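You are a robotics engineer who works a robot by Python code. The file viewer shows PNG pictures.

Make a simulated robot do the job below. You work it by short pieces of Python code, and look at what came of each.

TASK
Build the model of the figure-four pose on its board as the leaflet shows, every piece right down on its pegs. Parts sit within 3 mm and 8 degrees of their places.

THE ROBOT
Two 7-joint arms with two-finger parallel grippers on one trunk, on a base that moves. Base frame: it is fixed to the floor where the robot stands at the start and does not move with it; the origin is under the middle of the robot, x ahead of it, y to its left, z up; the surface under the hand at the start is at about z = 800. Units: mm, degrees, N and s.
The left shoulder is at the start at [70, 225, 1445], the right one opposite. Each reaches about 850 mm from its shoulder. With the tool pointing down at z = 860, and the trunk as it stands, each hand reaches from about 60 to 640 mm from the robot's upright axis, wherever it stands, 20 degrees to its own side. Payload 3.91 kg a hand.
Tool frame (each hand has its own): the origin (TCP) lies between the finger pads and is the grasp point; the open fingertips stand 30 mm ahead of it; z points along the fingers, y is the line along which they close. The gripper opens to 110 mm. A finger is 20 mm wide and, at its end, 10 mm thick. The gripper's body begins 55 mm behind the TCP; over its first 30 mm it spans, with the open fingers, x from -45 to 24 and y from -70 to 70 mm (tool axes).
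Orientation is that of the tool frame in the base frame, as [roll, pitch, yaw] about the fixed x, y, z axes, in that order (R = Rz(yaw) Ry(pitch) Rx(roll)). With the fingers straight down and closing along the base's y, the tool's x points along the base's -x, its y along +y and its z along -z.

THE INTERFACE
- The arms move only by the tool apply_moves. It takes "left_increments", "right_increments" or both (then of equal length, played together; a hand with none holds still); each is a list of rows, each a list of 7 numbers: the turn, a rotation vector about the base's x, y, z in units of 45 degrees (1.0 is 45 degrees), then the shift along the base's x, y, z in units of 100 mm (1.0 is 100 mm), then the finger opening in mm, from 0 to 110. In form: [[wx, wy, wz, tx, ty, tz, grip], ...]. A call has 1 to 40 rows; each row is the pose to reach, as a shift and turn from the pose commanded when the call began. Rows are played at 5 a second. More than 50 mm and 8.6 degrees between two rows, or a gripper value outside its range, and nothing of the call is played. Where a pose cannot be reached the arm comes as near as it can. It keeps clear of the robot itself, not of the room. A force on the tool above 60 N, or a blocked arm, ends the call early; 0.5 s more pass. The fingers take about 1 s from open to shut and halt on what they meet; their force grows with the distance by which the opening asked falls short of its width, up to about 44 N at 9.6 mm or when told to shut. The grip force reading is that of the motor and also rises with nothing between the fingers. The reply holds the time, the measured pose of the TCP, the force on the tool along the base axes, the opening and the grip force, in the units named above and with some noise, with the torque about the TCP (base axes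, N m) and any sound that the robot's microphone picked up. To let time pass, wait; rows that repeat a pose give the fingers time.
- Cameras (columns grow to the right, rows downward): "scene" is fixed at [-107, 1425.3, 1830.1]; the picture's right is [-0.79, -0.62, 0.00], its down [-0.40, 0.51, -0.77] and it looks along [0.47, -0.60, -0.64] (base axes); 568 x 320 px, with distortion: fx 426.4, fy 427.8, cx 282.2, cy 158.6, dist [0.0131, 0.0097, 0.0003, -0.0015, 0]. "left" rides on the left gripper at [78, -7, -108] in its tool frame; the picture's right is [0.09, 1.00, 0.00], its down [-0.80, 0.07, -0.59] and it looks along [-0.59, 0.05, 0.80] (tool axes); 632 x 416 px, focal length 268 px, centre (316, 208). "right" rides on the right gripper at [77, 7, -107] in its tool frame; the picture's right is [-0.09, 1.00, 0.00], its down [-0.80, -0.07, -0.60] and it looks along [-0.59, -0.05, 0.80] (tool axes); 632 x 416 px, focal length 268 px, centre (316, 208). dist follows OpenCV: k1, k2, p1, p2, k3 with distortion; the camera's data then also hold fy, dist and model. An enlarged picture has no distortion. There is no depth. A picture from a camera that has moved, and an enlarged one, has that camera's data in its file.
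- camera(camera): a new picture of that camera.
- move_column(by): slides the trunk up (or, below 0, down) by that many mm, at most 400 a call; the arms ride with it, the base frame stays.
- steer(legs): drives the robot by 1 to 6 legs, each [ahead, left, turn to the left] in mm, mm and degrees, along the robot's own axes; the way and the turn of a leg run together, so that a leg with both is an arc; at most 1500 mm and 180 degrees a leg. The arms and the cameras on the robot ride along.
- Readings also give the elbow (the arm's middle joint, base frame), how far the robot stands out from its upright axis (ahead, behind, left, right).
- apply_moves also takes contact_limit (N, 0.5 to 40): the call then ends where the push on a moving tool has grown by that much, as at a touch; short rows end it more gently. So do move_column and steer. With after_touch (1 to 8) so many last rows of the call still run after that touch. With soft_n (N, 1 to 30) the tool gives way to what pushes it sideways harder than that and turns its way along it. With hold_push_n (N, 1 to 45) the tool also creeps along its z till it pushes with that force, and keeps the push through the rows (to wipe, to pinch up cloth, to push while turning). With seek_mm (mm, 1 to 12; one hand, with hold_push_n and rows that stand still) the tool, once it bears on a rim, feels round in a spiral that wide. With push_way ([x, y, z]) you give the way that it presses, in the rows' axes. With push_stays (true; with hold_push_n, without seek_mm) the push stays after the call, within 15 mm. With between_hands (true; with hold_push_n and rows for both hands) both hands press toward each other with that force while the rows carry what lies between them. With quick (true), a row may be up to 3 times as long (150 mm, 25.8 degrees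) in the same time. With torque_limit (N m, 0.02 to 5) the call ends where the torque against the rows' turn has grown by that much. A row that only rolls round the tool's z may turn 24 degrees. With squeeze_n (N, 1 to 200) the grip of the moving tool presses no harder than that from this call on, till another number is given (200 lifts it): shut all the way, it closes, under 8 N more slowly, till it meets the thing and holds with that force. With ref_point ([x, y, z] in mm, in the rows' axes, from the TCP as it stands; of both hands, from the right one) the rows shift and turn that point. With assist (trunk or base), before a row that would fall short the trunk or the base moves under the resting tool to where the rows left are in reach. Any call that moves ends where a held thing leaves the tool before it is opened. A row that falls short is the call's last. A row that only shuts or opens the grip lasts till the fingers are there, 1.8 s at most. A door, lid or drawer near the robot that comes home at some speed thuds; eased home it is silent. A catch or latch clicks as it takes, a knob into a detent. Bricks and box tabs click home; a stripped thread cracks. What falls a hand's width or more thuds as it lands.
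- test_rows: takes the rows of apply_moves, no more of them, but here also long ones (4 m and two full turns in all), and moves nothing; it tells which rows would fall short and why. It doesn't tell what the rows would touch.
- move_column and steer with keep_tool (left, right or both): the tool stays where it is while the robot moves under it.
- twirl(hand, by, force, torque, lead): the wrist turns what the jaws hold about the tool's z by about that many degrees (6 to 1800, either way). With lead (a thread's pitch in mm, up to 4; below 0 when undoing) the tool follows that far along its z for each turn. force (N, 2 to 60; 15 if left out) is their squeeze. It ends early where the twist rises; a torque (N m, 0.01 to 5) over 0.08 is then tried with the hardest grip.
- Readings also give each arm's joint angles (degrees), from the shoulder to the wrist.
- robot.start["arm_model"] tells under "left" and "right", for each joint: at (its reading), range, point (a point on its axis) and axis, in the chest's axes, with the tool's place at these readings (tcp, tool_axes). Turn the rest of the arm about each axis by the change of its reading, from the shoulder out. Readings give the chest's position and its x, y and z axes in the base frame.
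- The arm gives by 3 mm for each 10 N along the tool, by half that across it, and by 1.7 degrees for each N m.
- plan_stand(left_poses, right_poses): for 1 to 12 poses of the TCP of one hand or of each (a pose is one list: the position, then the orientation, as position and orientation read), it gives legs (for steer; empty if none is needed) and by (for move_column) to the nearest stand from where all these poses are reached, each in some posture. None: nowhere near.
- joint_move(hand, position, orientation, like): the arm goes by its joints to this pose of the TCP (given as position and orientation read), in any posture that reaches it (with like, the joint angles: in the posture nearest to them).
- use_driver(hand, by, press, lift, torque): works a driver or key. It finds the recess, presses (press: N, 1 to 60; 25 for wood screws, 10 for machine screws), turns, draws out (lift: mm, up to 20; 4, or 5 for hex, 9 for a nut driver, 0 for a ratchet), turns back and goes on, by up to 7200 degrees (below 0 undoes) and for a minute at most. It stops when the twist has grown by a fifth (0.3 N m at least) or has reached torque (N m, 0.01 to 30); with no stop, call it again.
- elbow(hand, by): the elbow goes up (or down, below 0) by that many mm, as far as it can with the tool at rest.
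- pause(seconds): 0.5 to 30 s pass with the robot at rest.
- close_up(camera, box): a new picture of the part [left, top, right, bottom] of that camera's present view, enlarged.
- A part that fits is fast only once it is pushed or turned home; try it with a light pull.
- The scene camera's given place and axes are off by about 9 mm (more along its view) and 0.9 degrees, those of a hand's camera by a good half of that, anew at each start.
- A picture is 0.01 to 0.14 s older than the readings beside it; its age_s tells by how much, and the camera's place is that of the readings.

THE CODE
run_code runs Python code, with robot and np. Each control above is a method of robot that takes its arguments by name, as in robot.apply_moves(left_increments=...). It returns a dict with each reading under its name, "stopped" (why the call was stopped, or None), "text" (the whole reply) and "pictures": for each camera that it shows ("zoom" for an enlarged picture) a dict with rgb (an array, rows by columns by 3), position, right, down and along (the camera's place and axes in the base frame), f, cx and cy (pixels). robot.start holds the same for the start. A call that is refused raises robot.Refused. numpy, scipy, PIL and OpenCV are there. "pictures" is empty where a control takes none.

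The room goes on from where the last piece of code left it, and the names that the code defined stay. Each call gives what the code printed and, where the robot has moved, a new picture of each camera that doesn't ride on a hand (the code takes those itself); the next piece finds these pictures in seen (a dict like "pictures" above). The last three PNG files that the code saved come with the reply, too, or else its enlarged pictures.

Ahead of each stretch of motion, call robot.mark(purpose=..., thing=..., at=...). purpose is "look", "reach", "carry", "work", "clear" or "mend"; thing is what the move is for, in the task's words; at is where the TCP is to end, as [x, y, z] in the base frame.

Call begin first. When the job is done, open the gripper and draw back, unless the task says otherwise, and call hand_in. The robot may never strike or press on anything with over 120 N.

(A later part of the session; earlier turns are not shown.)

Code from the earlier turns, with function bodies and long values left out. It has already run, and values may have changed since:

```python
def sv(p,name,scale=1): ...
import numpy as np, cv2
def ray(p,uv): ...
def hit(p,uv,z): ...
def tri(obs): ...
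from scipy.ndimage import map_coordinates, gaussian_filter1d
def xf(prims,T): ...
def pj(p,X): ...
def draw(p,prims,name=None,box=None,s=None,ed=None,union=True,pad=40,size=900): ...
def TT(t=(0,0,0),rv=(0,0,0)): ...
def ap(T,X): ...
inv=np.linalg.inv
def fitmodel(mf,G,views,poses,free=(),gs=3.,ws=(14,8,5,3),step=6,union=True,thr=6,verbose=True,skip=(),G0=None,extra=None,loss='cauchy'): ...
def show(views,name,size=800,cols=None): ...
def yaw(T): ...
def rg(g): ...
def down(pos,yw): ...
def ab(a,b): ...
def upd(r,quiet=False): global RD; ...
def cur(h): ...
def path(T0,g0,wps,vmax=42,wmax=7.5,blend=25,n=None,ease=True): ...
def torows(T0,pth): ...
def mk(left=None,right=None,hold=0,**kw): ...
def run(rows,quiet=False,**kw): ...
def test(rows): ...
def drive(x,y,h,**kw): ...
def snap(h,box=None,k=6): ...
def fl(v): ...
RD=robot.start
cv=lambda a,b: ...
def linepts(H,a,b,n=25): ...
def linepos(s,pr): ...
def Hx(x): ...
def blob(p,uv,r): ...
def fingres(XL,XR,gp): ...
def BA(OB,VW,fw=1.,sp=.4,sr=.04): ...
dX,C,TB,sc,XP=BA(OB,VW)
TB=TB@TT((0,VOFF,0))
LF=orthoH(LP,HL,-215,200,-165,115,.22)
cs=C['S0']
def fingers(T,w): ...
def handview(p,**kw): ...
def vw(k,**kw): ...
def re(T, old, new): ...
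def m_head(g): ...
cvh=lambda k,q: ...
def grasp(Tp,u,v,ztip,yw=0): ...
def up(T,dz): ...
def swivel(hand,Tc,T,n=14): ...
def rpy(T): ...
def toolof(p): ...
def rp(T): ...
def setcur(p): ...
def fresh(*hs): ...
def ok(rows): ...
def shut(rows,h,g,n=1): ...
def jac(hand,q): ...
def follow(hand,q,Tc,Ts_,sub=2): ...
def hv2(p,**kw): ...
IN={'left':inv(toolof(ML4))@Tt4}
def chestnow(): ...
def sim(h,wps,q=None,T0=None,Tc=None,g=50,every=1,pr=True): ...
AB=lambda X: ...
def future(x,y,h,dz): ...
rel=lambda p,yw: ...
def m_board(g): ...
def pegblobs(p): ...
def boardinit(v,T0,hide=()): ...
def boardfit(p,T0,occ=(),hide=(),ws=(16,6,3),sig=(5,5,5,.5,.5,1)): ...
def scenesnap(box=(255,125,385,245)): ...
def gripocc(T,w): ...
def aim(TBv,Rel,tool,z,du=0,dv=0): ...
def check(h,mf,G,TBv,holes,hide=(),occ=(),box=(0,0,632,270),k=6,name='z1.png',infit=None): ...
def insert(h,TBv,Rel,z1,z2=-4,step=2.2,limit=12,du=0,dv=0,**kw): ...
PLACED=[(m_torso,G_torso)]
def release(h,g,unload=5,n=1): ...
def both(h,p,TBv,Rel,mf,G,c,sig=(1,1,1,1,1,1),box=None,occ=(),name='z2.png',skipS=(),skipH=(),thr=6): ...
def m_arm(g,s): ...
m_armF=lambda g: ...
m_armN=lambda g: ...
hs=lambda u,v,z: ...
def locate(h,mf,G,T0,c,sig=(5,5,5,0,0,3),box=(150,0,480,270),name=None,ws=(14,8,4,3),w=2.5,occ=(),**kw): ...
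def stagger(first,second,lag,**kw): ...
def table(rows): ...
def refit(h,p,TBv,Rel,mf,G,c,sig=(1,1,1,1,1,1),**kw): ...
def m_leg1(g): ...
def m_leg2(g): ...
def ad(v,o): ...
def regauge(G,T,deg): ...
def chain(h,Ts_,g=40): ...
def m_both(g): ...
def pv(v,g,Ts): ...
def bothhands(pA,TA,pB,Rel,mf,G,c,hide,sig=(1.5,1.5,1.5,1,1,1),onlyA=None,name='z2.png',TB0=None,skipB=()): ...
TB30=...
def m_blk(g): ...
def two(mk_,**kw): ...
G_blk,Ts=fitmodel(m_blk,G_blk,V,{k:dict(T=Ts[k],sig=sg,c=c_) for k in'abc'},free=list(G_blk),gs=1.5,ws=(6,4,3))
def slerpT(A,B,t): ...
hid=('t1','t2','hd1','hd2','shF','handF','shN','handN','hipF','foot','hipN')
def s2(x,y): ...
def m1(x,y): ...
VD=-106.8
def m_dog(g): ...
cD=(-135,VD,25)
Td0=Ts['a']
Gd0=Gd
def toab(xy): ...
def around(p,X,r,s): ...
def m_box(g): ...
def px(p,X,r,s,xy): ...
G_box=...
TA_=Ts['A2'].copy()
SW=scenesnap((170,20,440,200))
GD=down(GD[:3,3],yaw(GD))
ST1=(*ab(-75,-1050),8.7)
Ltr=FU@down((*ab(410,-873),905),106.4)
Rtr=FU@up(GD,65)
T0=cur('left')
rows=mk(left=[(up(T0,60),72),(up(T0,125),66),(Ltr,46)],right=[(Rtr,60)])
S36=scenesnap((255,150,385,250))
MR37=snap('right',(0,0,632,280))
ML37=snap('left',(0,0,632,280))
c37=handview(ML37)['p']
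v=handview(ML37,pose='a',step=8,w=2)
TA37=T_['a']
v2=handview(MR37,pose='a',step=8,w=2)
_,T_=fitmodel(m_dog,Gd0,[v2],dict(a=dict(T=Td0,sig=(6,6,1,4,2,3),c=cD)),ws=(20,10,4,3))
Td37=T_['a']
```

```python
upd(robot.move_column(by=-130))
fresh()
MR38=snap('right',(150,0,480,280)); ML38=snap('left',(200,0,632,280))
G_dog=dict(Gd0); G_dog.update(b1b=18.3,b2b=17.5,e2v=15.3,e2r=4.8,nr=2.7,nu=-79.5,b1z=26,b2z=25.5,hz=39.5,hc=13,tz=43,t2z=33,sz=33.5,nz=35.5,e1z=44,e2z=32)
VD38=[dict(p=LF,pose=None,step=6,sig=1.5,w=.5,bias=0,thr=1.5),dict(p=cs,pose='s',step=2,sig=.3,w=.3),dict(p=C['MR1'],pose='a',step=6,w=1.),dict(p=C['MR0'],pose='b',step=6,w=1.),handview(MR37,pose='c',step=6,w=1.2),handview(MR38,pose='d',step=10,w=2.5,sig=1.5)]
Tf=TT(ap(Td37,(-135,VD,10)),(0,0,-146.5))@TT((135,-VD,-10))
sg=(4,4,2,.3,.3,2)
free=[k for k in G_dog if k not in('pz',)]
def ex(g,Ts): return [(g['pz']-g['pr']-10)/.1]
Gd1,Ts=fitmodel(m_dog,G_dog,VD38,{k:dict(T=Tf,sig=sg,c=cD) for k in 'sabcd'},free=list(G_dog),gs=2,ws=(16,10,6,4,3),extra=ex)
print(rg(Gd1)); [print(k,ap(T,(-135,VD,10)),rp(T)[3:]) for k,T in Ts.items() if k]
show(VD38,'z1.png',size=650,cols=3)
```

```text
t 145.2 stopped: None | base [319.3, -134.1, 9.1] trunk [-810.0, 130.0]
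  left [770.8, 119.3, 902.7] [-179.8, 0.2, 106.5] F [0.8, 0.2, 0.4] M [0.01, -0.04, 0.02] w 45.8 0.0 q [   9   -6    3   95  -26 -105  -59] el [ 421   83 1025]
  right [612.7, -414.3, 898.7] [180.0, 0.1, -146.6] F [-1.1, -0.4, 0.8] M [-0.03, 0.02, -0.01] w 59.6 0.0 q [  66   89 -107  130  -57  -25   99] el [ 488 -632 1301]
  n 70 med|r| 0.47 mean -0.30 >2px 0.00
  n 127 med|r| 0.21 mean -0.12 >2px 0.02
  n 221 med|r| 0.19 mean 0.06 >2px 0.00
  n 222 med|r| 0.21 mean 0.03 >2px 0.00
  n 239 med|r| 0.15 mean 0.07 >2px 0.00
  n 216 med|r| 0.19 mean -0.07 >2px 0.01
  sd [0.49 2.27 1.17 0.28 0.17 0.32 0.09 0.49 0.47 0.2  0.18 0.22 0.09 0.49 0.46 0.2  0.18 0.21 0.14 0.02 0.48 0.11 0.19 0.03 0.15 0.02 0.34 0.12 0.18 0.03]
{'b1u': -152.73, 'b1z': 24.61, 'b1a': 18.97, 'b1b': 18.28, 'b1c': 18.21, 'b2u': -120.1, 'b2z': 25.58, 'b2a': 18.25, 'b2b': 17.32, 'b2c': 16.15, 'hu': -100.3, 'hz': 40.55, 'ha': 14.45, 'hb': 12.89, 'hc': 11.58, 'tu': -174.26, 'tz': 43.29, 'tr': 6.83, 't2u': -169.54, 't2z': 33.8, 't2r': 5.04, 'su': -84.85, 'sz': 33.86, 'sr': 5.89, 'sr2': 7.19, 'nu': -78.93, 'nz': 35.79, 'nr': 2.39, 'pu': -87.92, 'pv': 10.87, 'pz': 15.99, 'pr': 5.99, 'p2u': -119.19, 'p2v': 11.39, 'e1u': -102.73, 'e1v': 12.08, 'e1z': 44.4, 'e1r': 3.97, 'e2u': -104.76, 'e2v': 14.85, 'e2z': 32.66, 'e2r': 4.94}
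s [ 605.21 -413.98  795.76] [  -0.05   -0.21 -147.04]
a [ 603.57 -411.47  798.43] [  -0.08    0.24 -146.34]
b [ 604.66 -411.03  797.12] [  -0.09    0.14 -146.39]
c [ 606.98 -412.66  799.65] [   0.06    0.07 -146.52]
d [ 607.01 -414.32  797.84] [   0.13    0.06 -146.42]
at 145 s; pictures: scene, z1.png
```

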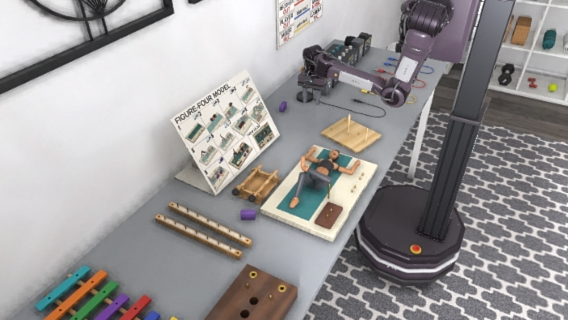

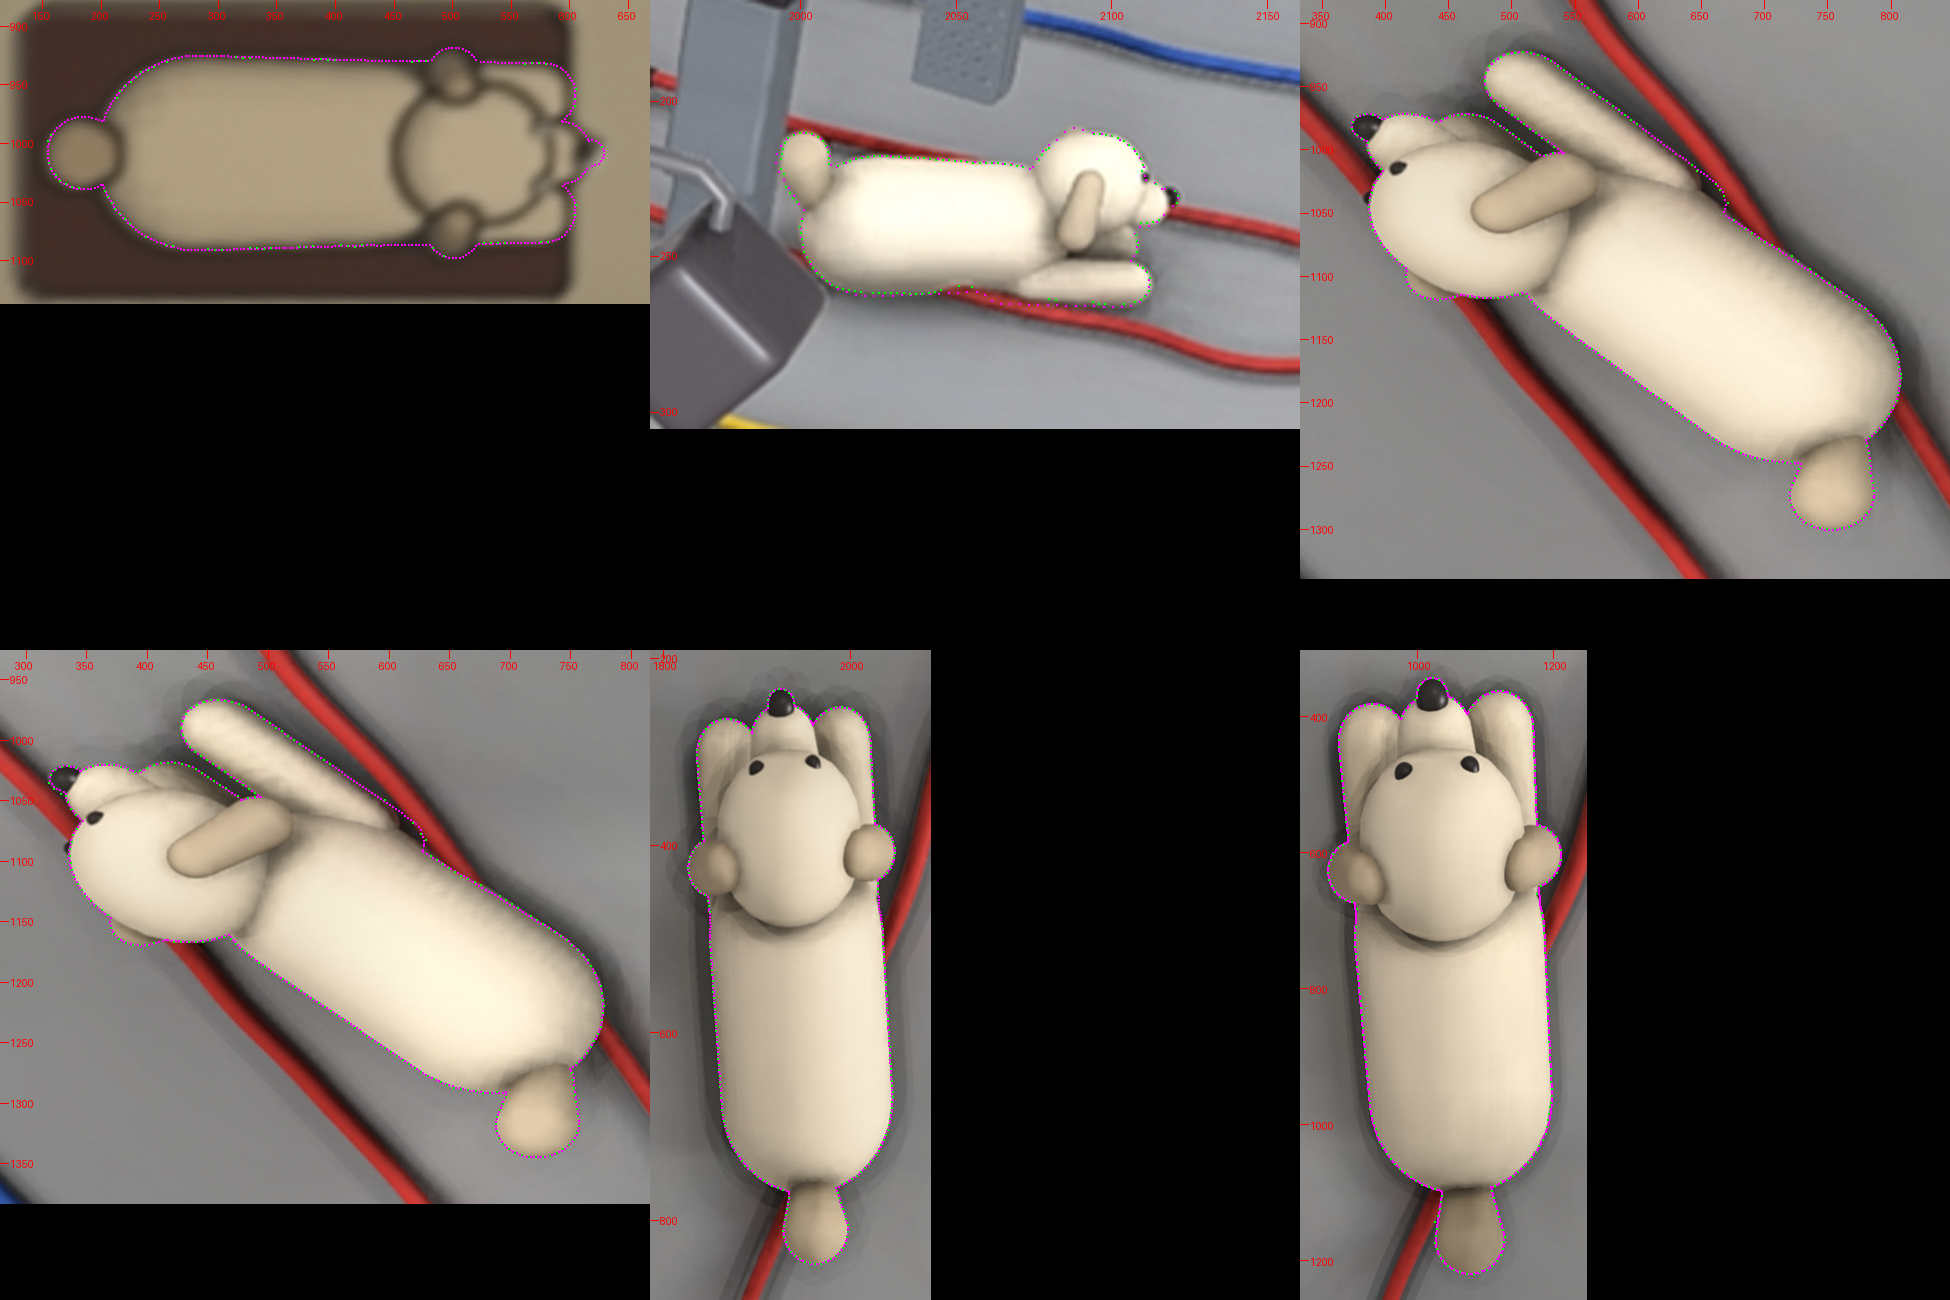

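```python
G_dog=Gd1; Td38=Ts['d']
v=handview(ML38,pose='a',step=8,w=2); _,T_=fitmodel(m_box,G_box,[v],dict(a=dict(T=TA37,sig=(6,6,1.5,0,0,3))),ws=(20,10,4,3)); TA38=T_['a']; print(rp(TA38))
fresh()
GD=grasp(Td38,-136,VD,17.5,0); GD=down(GD[:3,3],yaw(GD)); GA=grasp(TA38,0,0,7,180); print(rp(GD),rp(GA), rp(cur('right')), rp(toolof(MR38)))
rows=mk(right=[(up(GD,35),58),(GD,56)],left=[(up(GA,60)@TT((0,-30,0)),46),(up(GA,42),46)])
rows=shut(rows,'right',25); ok(rows); table(rows)
```

```text
n 150 med|r| 0.43 mean -0.13 >2px 0.03
  sd [0.06 0.09 0.12 0.09]
[909.59 137.51 797.57   0.     0.   -74.13]
[ 607.77 -413.72  835.34 -180.      0.   -146.42] [909.59 137.51 834.57 180.     0.   105.87] [ 613.5  -416.09  899.03 -179.91    0.16 -146.5 ] [ 613.5  -416.09  899.03 -179.91    0.16 -146.5 ]
7 rows: every row is in reach
1 [[784, 120, 903], [612, -416, 894]]
2 [[813, 123, 900], [610, -415, 881]]
3 [[844, 126, 898], [609, -414, 867]]
4 [[873, 129, 894], [608, -414, 854]]
5 [[899, 135, 883], [608, -414, 841]]
6 [[910, 138, 877], [608, -414, 835]]
7 [[910, 138, 877], [608, -414, 835]]
at 145 s; pictures: scene
```

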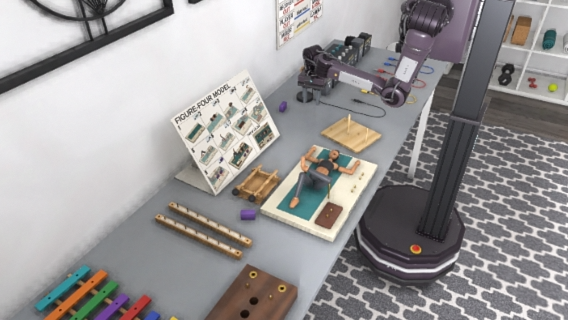

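```python
rows=mk(right=[(up(GD,35),58),(GD,54)],left=[(up(GA,60)@TT((0,-30,0)),46),(up(GA,42),46)])
robot.mark(purpose='reach',thing='dog',at=fl(GD[:3,3]))
run(rows)
MR39,Td39=locate('right',m_dog,G_dog,Td38,cD,sig=(4,4,3,.5,.5,2),name='z1.png',ws=(20,10,4,3))
ML39,TA39=locate('left',m_box,G_box,TA38,(0,0,15),sig=(5,5,4,0,0,2),name='z2.png',ws=(20,10,4,3))
```

```text
t 147.1 stopped: None | base [319.3, -134.1, 9.1] trunk [-810.0, 130.0]
  left [909.4, 137.5, 875.4] [-179.7, 0.2, 105.9] F [-0.4, -0.4, -0.6] M [0.02, 0.0, 0.0] w 45.8 0.0 q [ 38  -1  -2  50 -20 -88 -60] el [ 551  125 1092]
  right [608.3, -413.3, 835.0] [-179.9, -0.2, -146.7] F [-0.5, 0.0, 1.2] M [0.01, 0.03, -0.01] w 58.9 0.1 q [  58   82 -111  121  -44  -29   94] el [ 518 -622 1276]
  >> ["left joints allow a turn about the tool's z of: [170.0, -330.0]", "right joints allow a turn about the tool's z of: [70.0, -270.0]"]
  n 252 med|r| 0.35 mean -0.06 >2px 0.06
  sd [0.02 0.01 0.04 0.06 0.05 0.02]
right moved [-0.12  0.81 -0.79] rpy [   0.21   -0.01 -146.51] tool in part [-136.33 -105.91   48.3   180.     -0.2    -0.13]
  n 136 med|r| 0.21 mean -0.09 >2px 0.04
  sd [0.04 0.01 0.09 0.05]
left moved [0.78 1.13 0.12] rpy [  0.     0.   -73.73] tool in part [  -0.3     0.42   77.98 -179.75    0.15  179.78]
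at 147 s; pictures: scene, z1.png, z2.png
```

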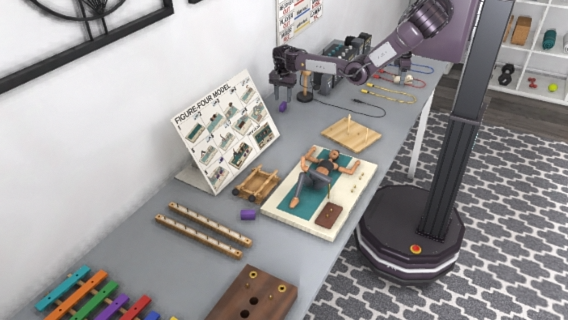

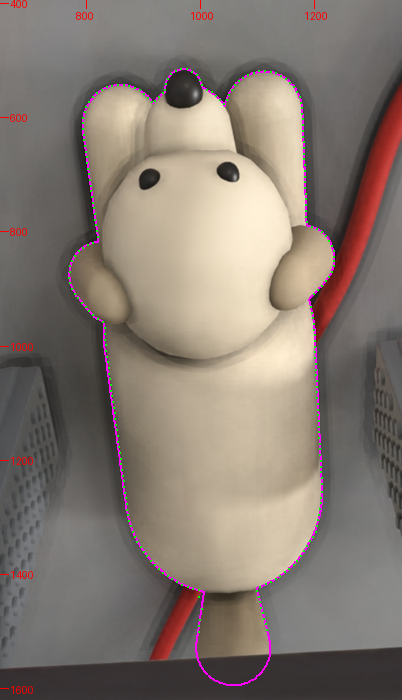

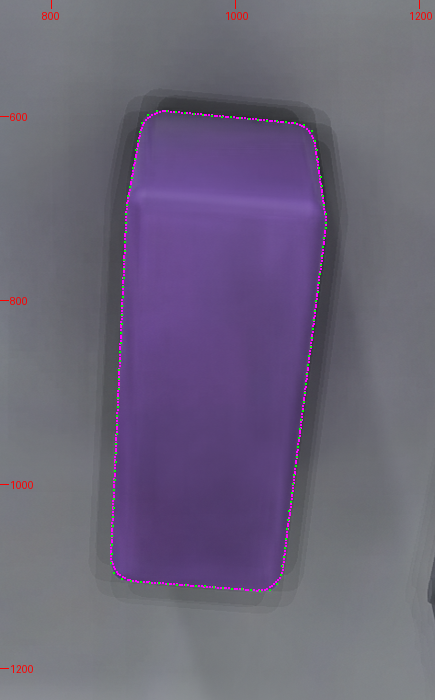

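```python
fresh()
GD=grasp(Td39,-136,VD,17.6,0); GD=down(GD[:3,3],yaw(GD)); GA=grasp(TA39,0,0,9,180)
rows=mk(left=[(GA,40)],right=[(GD,54)])
n=len(rows['right_increments'])
for i,r in enumerate(rows['right_increments']): r[6]=float(np.interp(i,[0,n-1],[50,25]))
rows=shut(rows,'left',9); print(rows)
robot.mark(purpose='reach',thing='purple block',at=fl(GA[:3,3]))
if ok(rows): run(rows)
MR40,Td40=locate('right',m_dog,G_dog,Td39,cD,sig=(3,3,2,3,2,2),name='z1.png',ws=(12,6,3))
ML40,TA40=locate('left',m_box,G_box,TA39,(0,0,15),sig=(3,3,2,.5,1,2),name='z2.png',ws=(12,6,3))
IN['right']=inv(toolof(MR40))@Td40; IN['left']=inv(toolof(ML40))@TA40
```

```text
{'left_increments': [[0.001401037615866912, -0.0013178373630544418, 0.0014344118192461033, -0.0009342405505151419, -0.0011754788736453748, -0.11418903032094818, 44.2425], [0.0033939787479677803, -0.003192428206659625, 0.003474826924857417, -0.0022631744772832006, -0.0028475683098409376, -0.2766200834090705, 41.7425], [0.004783058717042087, -0.004499018024652436, 0.004896996253469758, -0.0031894414242390214, -0.0040130146468692375, -0.38983452741148994, 40.0], [0.004783058717042087, -0.004499018024652436, 0.004896996253469758, -0.0031894414242390214, -0.0040130146468692375, -0.38983452741148994, 9.0]], 'right_increments': [[0.0018540361031895748, -0.0003988968851242683, 0.0008271377105281796, -0.002241689689305986, 0.001630300301711145, -0.0020605664865092875, 50.0], [0.004491356306873176, -0.0009663177743479795, 0.0020037205135554695, -0.005430437469257186, 0.00394936189731709, -0.004991671019237174, 37.5], [0.00632956848884065, -0.0013618101341369053, 0.002823798727265815, -0.007652994671884699, 0.0055657478294546085, -0.007034650878550792, 25.0], [0.00632956848884065, -0.0013618101341369053, 0.002823798727265815, -0.007652994671884699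, 0.0055657478294546085, -0.007034650878550792, 25.0]]}
4 rows: every row is in reach
t 149.1 stopped: None | base [319.3, -134.1, 9.1] trunk [-810.0, 130.0]
  left [910.5, 137.3, 838.4] [-180.0, -0.2, 106.1] F [-0.9, -0.5, -0.4] M [-0.02, 0.05, 0.01] w 19.4 43.9 q [ 40  -1  -5  42 -19 -81 -60] el [ 555  131 1096]
  right [607.3, -411.0, 835.3] [179.9, 0.1, -146.6] F [-1.1, -1.0, 4.8] M [0.01, -0.01, 0.05] w 34.4 42.0 q [  58   82 -111  121  -43  -29   94] el [ 519 -624 1276]
  >> ["left joints allow a turn about the tool's z of: [160.0, -310.0]", "right joints allow a turn about the tool's z of: [80.0, -260.0]"]
  n 193 med|r| 0.25 mean -0.08 >2px 0.02
  sd [0.02 0.01 0.05 0.06 0.05 0.02]
right moved [0.22 1.34 0.23] rpy [  -0.05    0.01 -146.59] tool in part [-136.36 -106.86   48.09 -179.94    0.11    0.04]
  n 80 med|r| 0.36 mean 0.03 >2px 0.09
  sd [0.05 0.03 0.07 0.13 0.37 0.08]
left moved [ 1.27 -1.72  1.13] rpy [  0.01  -0.66 -73.97] tool in part [  -0.66    0.12   40.3  -179.93   -0.86  179.98]
at 149 s; pictures: scene, z1.png, z2.png
```

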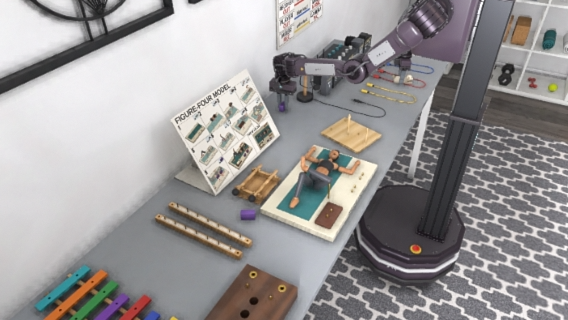

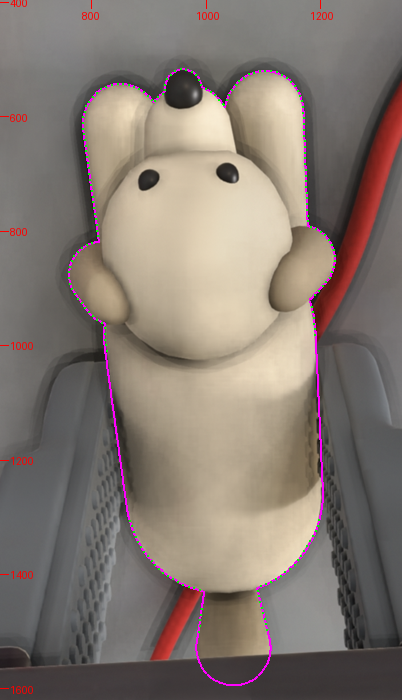

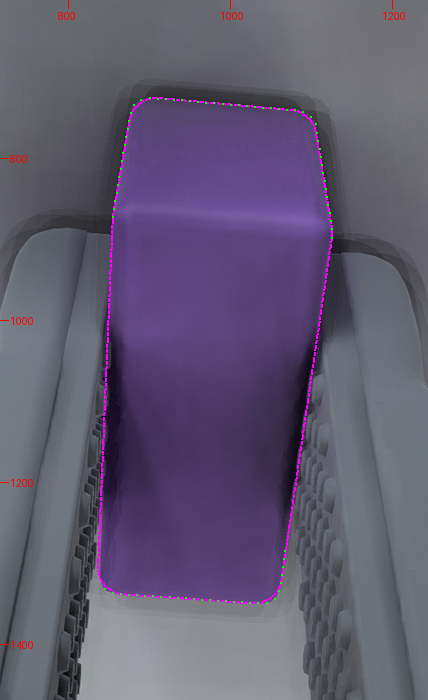

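```python
PD=TB30@inv(IN['right']); print(rp(PD))
robot.mark(purpose='carry',thing='dog',at=fl(PD[:3,3]))
upd(robot.move_column(by=130))
fresh()
MR41=snap('right',(60,0,570,280)); sv(MR41,'z1.png',.45)
ST2=(*ab(-150,-440),8.7); FU=future(*ST2,0)
Rtr=FU@up(PD,150); Ltr=FU@down((*ab(230,-150),1030),99)
print(rp(Rtr),toab(Rtr[:3,3]),rp(Ltr),toab(Ltr[:3,3]))
P1=TB@TT((94.9,-127.9,0))@inv(IN['left']); P2=TB@TT((19.8,-127.9,0))@inv(IN['left']); print(rp(P1))
chain('right',[Rtr,FU@up(PD,40),FU@PD],g=25)
chain('left',[Ltr],g=9)
```

```text
[ 370.84  585.64  869.33 -179.9     0.11  -80.92]
t 151.3 stopped: None | base [319.3, -134.1, 9.1] trunk [-940.0, 0.0]
  left [908.4, 138.1, 967.0] [-180.0, -0.2, 106.1] F [-0.1, -0.1, 0.0] M [0.0, -0.01, 0.0] w 19.4 43.4 q [ 39  -1  -5  43 -19 -82 -60] el [ 554  129 1223]
  right [607.0, -412.4, 964.0] [-180.0, 0.0, -146.5] F [0.3, -0.5, -0.7] M [0.03, 0.02, 0.02] w 34.4 42.3 q [  57   82 -109  122  -44  -29   94] el [ 517 -625 1406]
[ 540.7    -9.23 1019.33 -179.9     0.11  -80.52] [ 165.94 -965.65] [ 648.43  212.56 1030.    180.      0.     99.4 ] [ 306.12 -762.79]
[ 386.13  354.24  861.81 -179.93   -0.86   98.99]
3 every row is in reach
1 every row is in reach
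at 151 s; pictures: scene, z1.png
```

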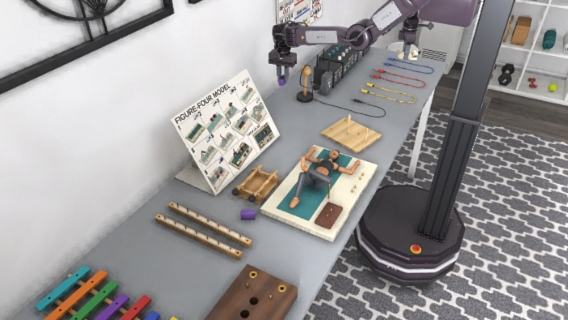

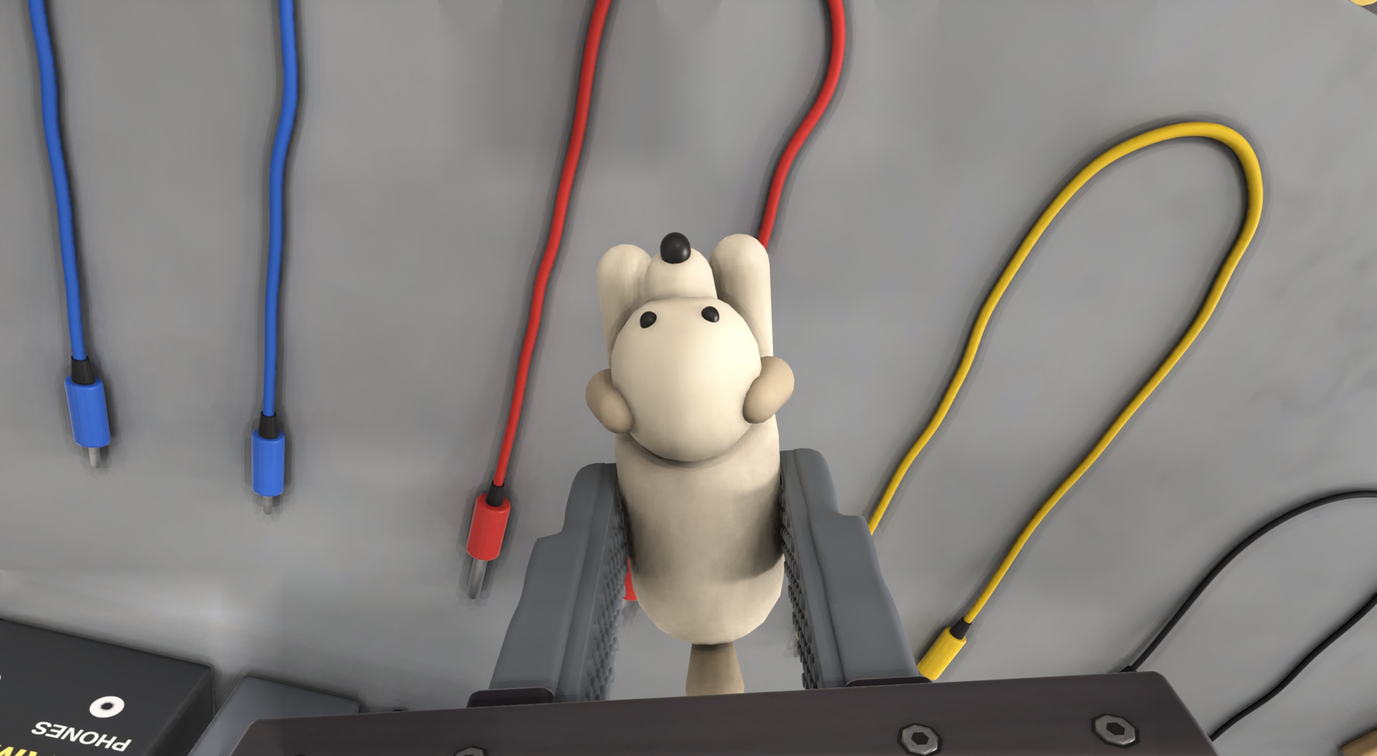

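```python
Rtr=FU@up(PD,118)
rows=mk(right=[(Rtr,25)],left=[(Ltr,9)])
if ok(rows):
    run(rows)
    print(RD['stands out'])
    FU=future(*ST2,0); chain('right',[FU@up(PD,118),FU@up(PD,30),FU@PD],g=25)
```

```text
14 rows: every row is in reach
t 155.7 stopped: None | base [319.3, -134.1, 9.1] trunk [-940.0, 0.0]
  left [647.4, 214.5, 1031.8] [179.7, 0.2, 99.7] F [-0.6, -0.4, -0.7] M [-0.01, -0.01, 0.03] w 19.4 43.5 q [ -11   -6   16  116  -12 -104  -94] el [ 320   68 1146]
  right [540.6, -9.9, 984.7] [179.9, 0.3, -80.5] F [0.8, 0.3, -0.5] M [0.01, -0.02, -0.02] w 34.4 41.5 q [  70   -8 -114   96  -70  -22  104] el [ 682 -240 1336]
  >> ["left joints allow a turn about the tool's z of: [40.0, -70.0]", "right joints allow a turn about the tool's z of: [70.0, -120.0]"]
[435.0, 265.0, 392.0, 285.0]
3 every row is in reach
at 156 s; pictures: scene
```

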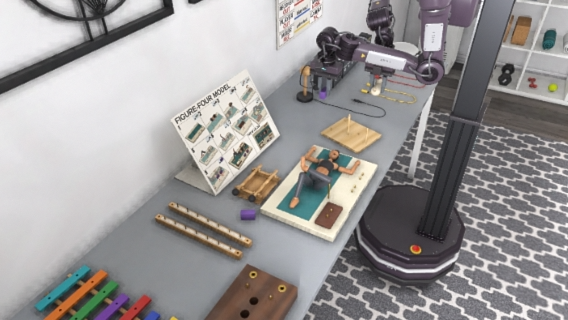

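```python
drive(*ST2)
fresh()
PLACED7=PLACED+[(m_blk,G_blk)]
HD=[(-121.3,-106.8,10),(-149.3,-106.8,10)]
p42,TB42,Rel=check('right',m_dog,G_dog,TB30,HD,hide=hid,occ=PLACED7,box=(0,0,632,280),infit=((1,1,1,2,2,1),cD))
print(rp(TB42),rp(TB30))
```

```text
leg [-76.39640138167398, 615.6520614277583, -0.40000000000000036]
t 159.8 stopped: None | base [154.5, 456.6, 8.1] trunk [-940.0, 0.0]
  left [490.1, 792.1, 1031.2] [179.7, 0.1, 98.5] F [-0.4, 0.5, -0.1] M [-0.02, 0.01, 0.0] w 19.4 43.2 q [ -11   -6   16  116  -12 -104  -94] el [ 162  657 1146]
  right [378.8, 572.2, 986.1] [-180.0, 0.3, -81.6] F [0.6, -0.9, -0.3] M [0.0, 0.02, 0.0] w 34.4 42.0 q [  70   -8 -114   96  -70  -22  104] el [ 520  338 1336]
  n 138 med|r| 0.37 mean -0.13 >2px 0.03
  sd [0.03 0.02 0.06 0.07 0.06 0.03]
in-hand change [-0.04 -0.08 -0.47 -0.11  0.06 -0.01]
  n 74 med|r| 0.04 mean -0.01 >2px 0.01
  sd [0.08 0.07 0.49 0.15 0.06 0.03]
part in board [ 17.66   5.75 113.67  -0.25   0.48  -0.56] 
 hole offsets [array([ 16.72,   6.98, 115.13]), array([ 16.72,   7.25, 115.37])]
[497.4  467.65 823.52   0.16  -0.27 -81.14] [497.84 467.78 821.33   0.04  -0.   -80.96]
at 160 s; pictures: scene, z1.png
```

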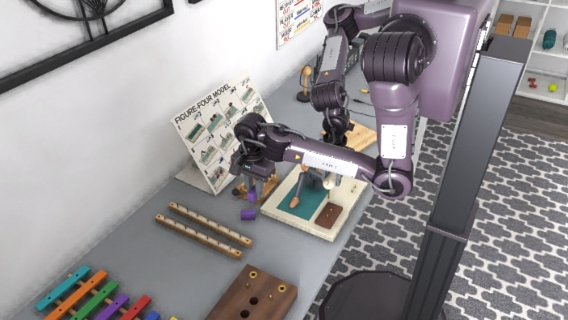

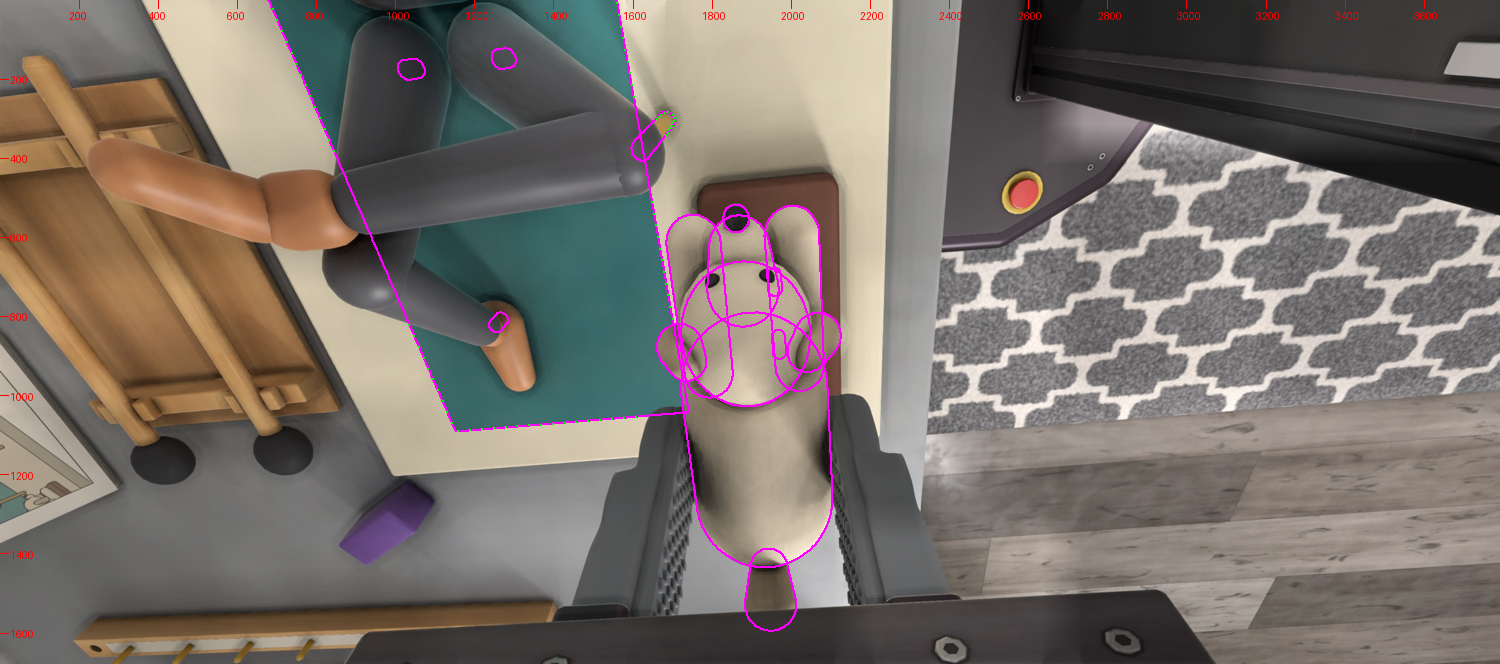

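```python
T0=cur('right'); A=aim(TB42,Rel,T0,21)
rows=mk(right=[(up(A,55),25),(A,25)],hold=1)
if ok(rows): run(rows)
p43,TB43,Rel=check('right',m_dog,G_dog,TB42,HD,hide=hid,occ=PLACED7,box=(0,0,632,280),infit=((1,1,1,2,2,1),cD))
print(rp(TB43))
oc=xf(m_dog(G_dog),toolof(p43)@IN['right'])
V=[handview(p43,pose='a',step=12,w=2,only=(0,))]; V[0]['occ']=V[0]['occ']+oc
_,T_=fitmodel(lambda g:m_blk(g)[:1],G_blk,V,dict(a=dict(T=TB43,sig=(2,2,.5,.2,.2,1),c=(-135.3,VD,5))),ws=(8,4,3)); R_=inv(TB43)@T_['a']; print('blanket in board',rp(R_),[ap(R_,q)-q for q in np.array(HD)])
```

```text
5 rows: every row is in reach
t 160.9 stopped: None | base [154.5, 456.6, 8.1] trunk [-940.0, 0.0]
  left [490.0, 793.0, 1031.7] [179.7, 0.2, 98.5] F [0.5, -0.1, 0.0] M [0.0, -0.02, 0.0] w 19.4 44.1 q [ -11   -6   16  116  -12 -104  -94] el [ 162  657 1146]
  right [369.4, 587.4, 891.8] [-180.0, -0.3, -81.1] F [1.0, -0.7, -0.5] M [0.01, 0.03, 0.0] w 34.4 42.1 q [  57  -12 -120   77  -61  -27   89] el [ 478  353 1274]
  >> ["right joints allow a turn about the tool's z of: [250.0, -50.0]"]
  n 134 med|r| 0.31 mean -0.13 >2px 0.06
  sd [0.03 0.02 0.06 0.07 0.06 0.03]
in-hand change [ 0.   -0.06 -0.27 -0.04  0.06 -0.01]
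  n 117 med|r| 0.30 mean -0.03 >2px 0.02
  sd [0.03 0.06 0.28 0.08 0.05 0.03]
part in board [-0.1   0.08 21.67 -0.26 -0.24 -0.07] 
 hole offsets [array([-0.27,  0.27, 21.64]), array([-0.27,  0.3 , 21.52])]
[496.58 468.79 822.58   0.28  -0.09 -81.05]
  n 124 med|r| 0.08 mean -0.05 >2px 0.01
  sd [0.02 0.02 0.11 0.18 0.17 0.04]
blanket in board [ 0.48  0.23 -0.54 -0.06 -0.02 -0.06] [array([ 0.38,  0.36, -0.48]), array([ 0.38,  0.38, -0.49])]
at 161 s; pictures: scene, z1.png
```

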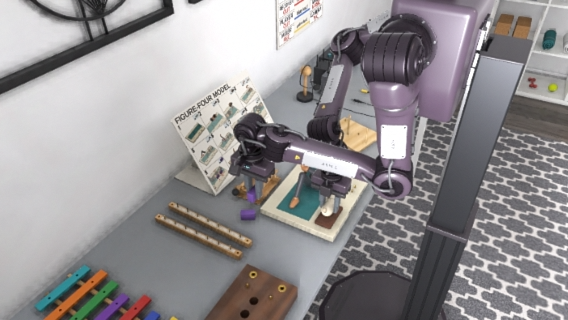

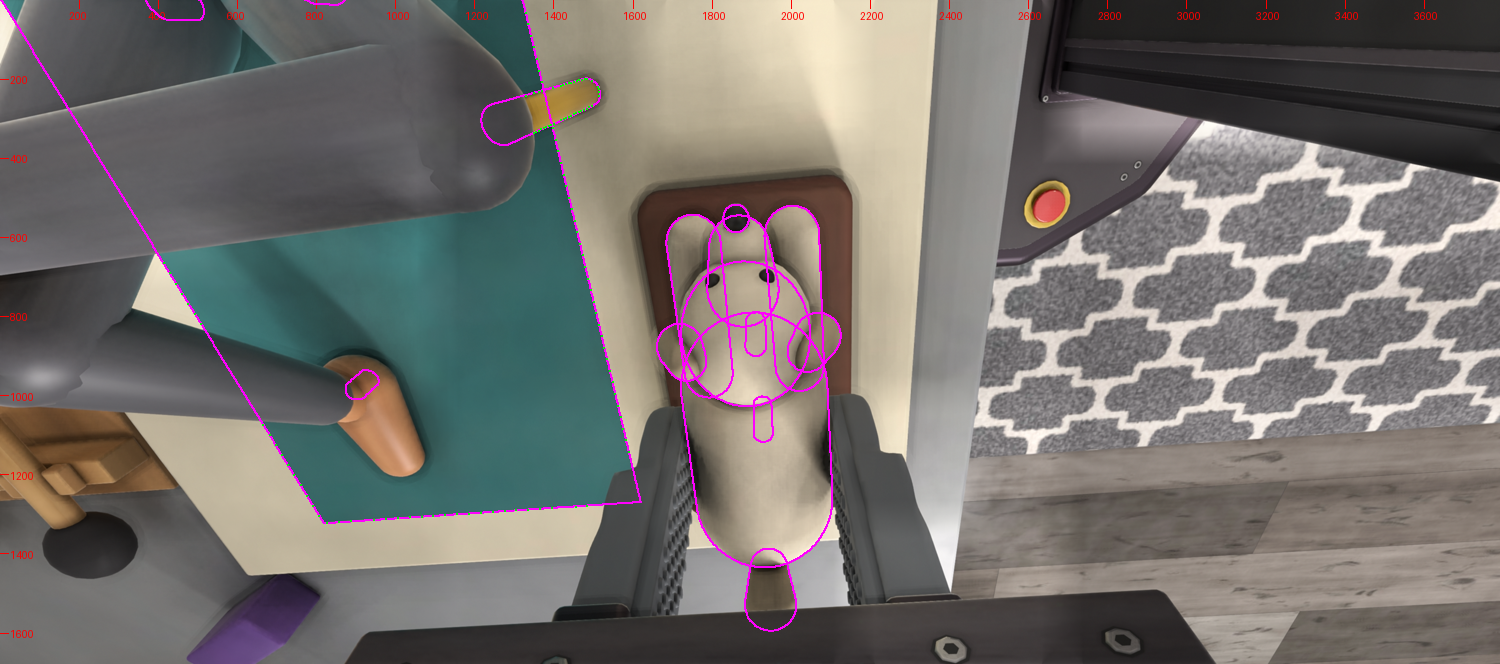

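```python
im=draw(LF,m_dog(G_dog)+m_blk(G_blk)[:1],None,box=(100,850,680,1170),s=3,union=False); im.save('z1.png')
def prof(v,u0=-195,u1=-70,w=2):
    us=np.arange(u0,u1,.1); P=np.array([[map_coordinates(LF['rgb'].astype(float).mean(2),pj(LF,np.c_[us,np.full_like(us,vv),us*0]).T[::-1],order=1)] for vv in np.linspace(v-w,v+w,7)]).mean((0,1)); return us,P
from scipy.signal import argrelmin,argrelmax
for v in (-106.8,-129,-84.5,-95.8,-117.8):
    us,P=prof(v,w=1); g=gaussian_filter1d(P,3,order=1)
    print(v,'minima',[(round(us[i],1),int(P[i])) for i in argrelmin(gaussian_filter1d(P,2),order=12)[0] if P[max(0,i-25):i+25].max()-P[i]>15],'edges',[(round(us[i],1),round(g[i],1)) for i in argrelmax(abs(g),order=8)[0] if abs(g[i])>1.5])
for v in (-127.9,):
    us,P=prof(v,-20,130); g=gaussian_filter1d(P,3,order=1); print([(round(us[i],1),round(g[i],1)) for i in argrelmax(abs(g),order=8)[0] if abs(g[i])>1.5])
for u in (19.8,94.9,-135,-180):
    vs=np.arange(-160,-70,.1); P=np.mean([map_coordinates(LF['rgb'].astype(float).mean(2),pj(LF,np.c_[np.full_like(vs,uu),vs,vs*0]).T[::-1],order=1) for uu in np.linspace(u-2,u+2,7)],0); g=gaussian_filter1d(P,3,order=1); print(u,[(round(vs[i],1),round(g[i],1)) for i in argrelmax(abs(g),order=8)[0] if abs(g[i])>1.5])
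```

```text
-106.8 minima [(np.float64(-183.2), 46), (np.float64(-167.6), 77), (np.float64(-115.5), 80), (np.float64(-86.6), 99), (np.float64(-80.5), 54)] edges [(np.float64(-187.6), np.float64(-2.0)), (np.float64(-181.3), np.float64(2.1)), (np.float64(-168.6), np.float64(-2.3)), (np.float64(-166.3), np.float64(2.9)), (np.float64(-116.9), np.float64(-3.8)), (np.float64(-114.2), np.float64(2.1)), (np.float64(-87.8), np.float64(-3.2)), (np.float64(-85.5), np.float64(2.9)), (np.float64(-82.2), np.float64(-4.0)), (np.float64(-78.5), np.float64(3.1))]
-129 minima [(np.float64(-84.7), 46)] edges [(np.float64(-187.3), np.float64(-2.1)), (np.float64(-82.6), np.float64(3.3))]
-84.5 minima [(np.float64(-84.7), 45)] edges [(np.float64(-187.3), np.float64(-2.3)), (np.float64(-82.6), np.float64(3.3))]
-95.8 minima [(np.float64(-170.4), 47), (np.float64(-109.0), 60), (np.float64(-100.8), 81), (np.float64(-92.4), 91), (np.float64(-83.1), 91)] edges [(np.float64(-187.3), np.float64(-2.0)), (np.float64(-167.9), np.float64(1.9)), (np.float64(-111.4), np.float64(-3.1)), (np.float64(-106.0), np.float64(1.5)), (np.float64(-99.3), np.float64(1.9)), (np.float64(-90.2), np.float64(1.9)), (np.float64(-84.4), np.float64(-3.2)), (np.float64(-81.8), np.float64(2.3))]
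-117.8 minima [(np.float64(-171.0), 45), (np.float64(-109.7), 81), (np.float64(-106.9), 77), (np.float64(-101.2), 82), (np.float64(-91.8), 102), (np.float64(-83.1), 89)] edges [(np.float64(-187.5), np.float64(-2.0)), (np.float64(-168.5), np.float64(2.0)), (np.float64(-112.6), np.float64(-2.0)), (np.float64(-99.6), np.float64(2.3)), (np.float64(-90.1), np.float64(1.8)), (np.float64(-84.4), np.float64(-3.3)), (np.float64(-81.9), np.float64(2.3))]
[(np.float64(-3.5), np.float64(-3.8)), (np.float64(43.2), np.float64(4.0)), (np.float64(71.4), np.float64(-3.8)), (np.float64(118.0), np.float64(3.8))]
19.8 [(np.float64(-155.5), np.float64(-5.0)), (np.float64(-153.4), np.float64(2.0)), (np.float64(-138.2), np.float64(-4.1)), (np.float64(-117.6), np.float64(4.1))]
94.9 [(np.float64(-155.5), np.float64(-5.1)), (np.float64(-153.3), np.float64(2.3)), (np.float64(-138.2), np.float64(-3.9)), (np.float64(-117.5), np.float64(4.2)), (np.float64(-98.3), np.float64(-3.5)), (np.float64(-96.2), np.float64(1.7))]
-135 [(np.float64(-155.5), np.float64(-4.4)), (np.float64(-153.1), np.float64(2.2)), (np.float64(-134.6), np.float64(-3.9)), (np.float64(-124.3), np.float64(3.7)), (np.float64(-89.6), np.float64(-3.3)), (np.float64(-77.7), np.float64(2.9))]
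-180 [(np.float64(-155.6), np.float64(-4.5)), (np.float64(-153.0), np.float64(2.0)), (np.float64(-134.5), np.float64(-3.5)), (np.float64(-78.2), np.float64(3.0))]
at 161 s; pictures: z1.png
```

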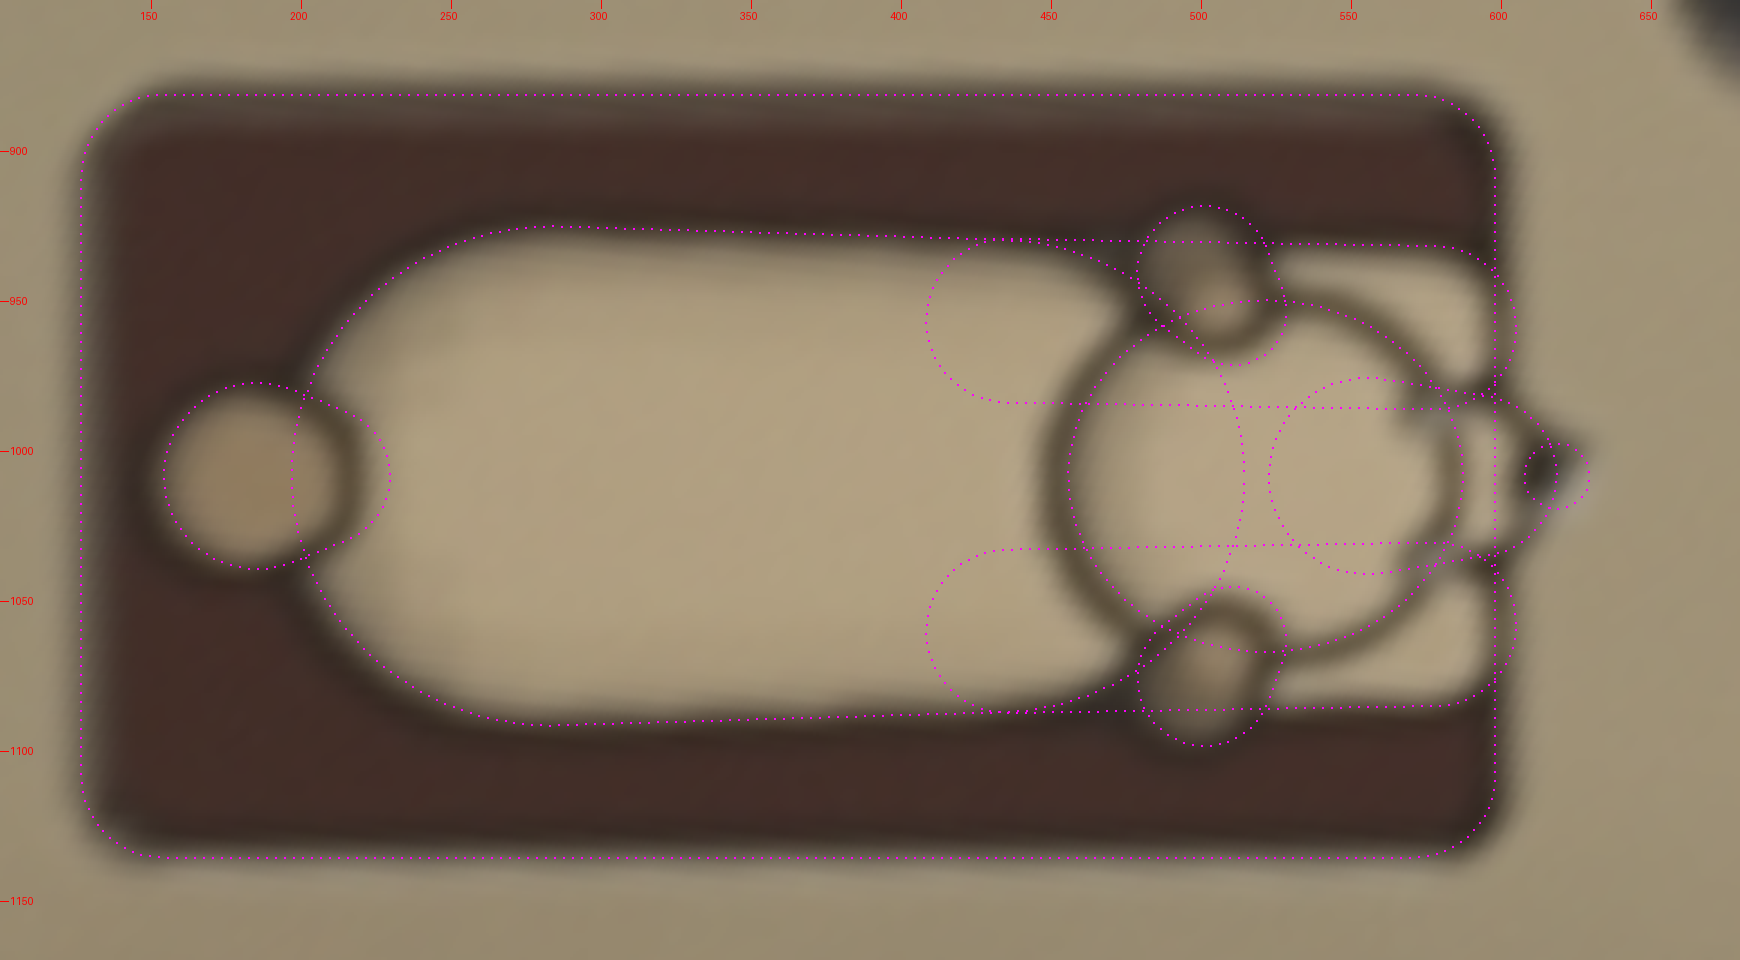

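```python
robot.mark(purpose='work',thing='dog',at=fl(aim(TB43,Rel,cur('right'),0)[:3,3]))
insert('right',TB43,Rel,19,-5,step=2.6,limit=11,du=-0.7)
p44,TB44,Rel=check('right',m_dog,G_dog,TB43,HD,hide=hid+('dg1','dg2'),occ=PLACED7,box=(0,0,632,280),infit=((1,1,1,2,2,1),cD))
print(rp(TB44))
S44=scenesnap((290,175,385,240)); sv(S44,'z2.png',2.4)
```

```text
t 163.7 stopped: stopped in row 10 (right hand): the force on the tool changed by as much as was asked; the commanded pose now lies on the row's line, as far along as the tool got | base [154.5, 456.6, 8.1] trunk [-939.0, 1.0]
  left [490.1, 793.3, 1031.7] [179.7, 0.2, 98.5] F [0.4, 0.3, 0.6] M [0.04, 0.03, -0.05] w 19.4 44.2 q [ -11   -7   16  116  -12 -104  -94] el [ 161  656 1146]
  right [369.1, 589.6, 870.0] [-179.5, 0.0, -81.1] F [0.9, -0.8, 1.4] M [0.03, 0.04, -0.01] w 34.4 42.2 q [  52  -11 -119   72  -59  -30   84] el [ 467  349 1260]
  >> ["right joints allow a turn about the tool's z of: [240.0, -40.0]", "stopped in row 10 (right hand): the force on the tool changed by as much as was asked; the commanded pose now lies on the row's line, as far along as the tool got"]
  n 138 med|r| 0.32 mean -0.07 >2px 0.07
  sd [0.03 0.02 0.06 0.08 0.06 0.03]
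in-hand change [ 0.09 -0.08  0.01 -0.06 -0.04 -0.02]
  n 141 med|r| 0.22 mean -0.06 >2px 0.03
  sd [0.02 0.05 0.23 0.06 0.03 0.03]
part in board [-0.96 -1.42  0.76 -0.13 -0.04 -0.38] 
 hole offsets [array([-1.68, -0.59,  0.92]), array([-1.68, -0.4 ,  0.9 ])]
[497.99 470.15 821.52   0.53  -0.06 -80.74]
at 164 s; pictures: scene, z1.png, z2.png
```

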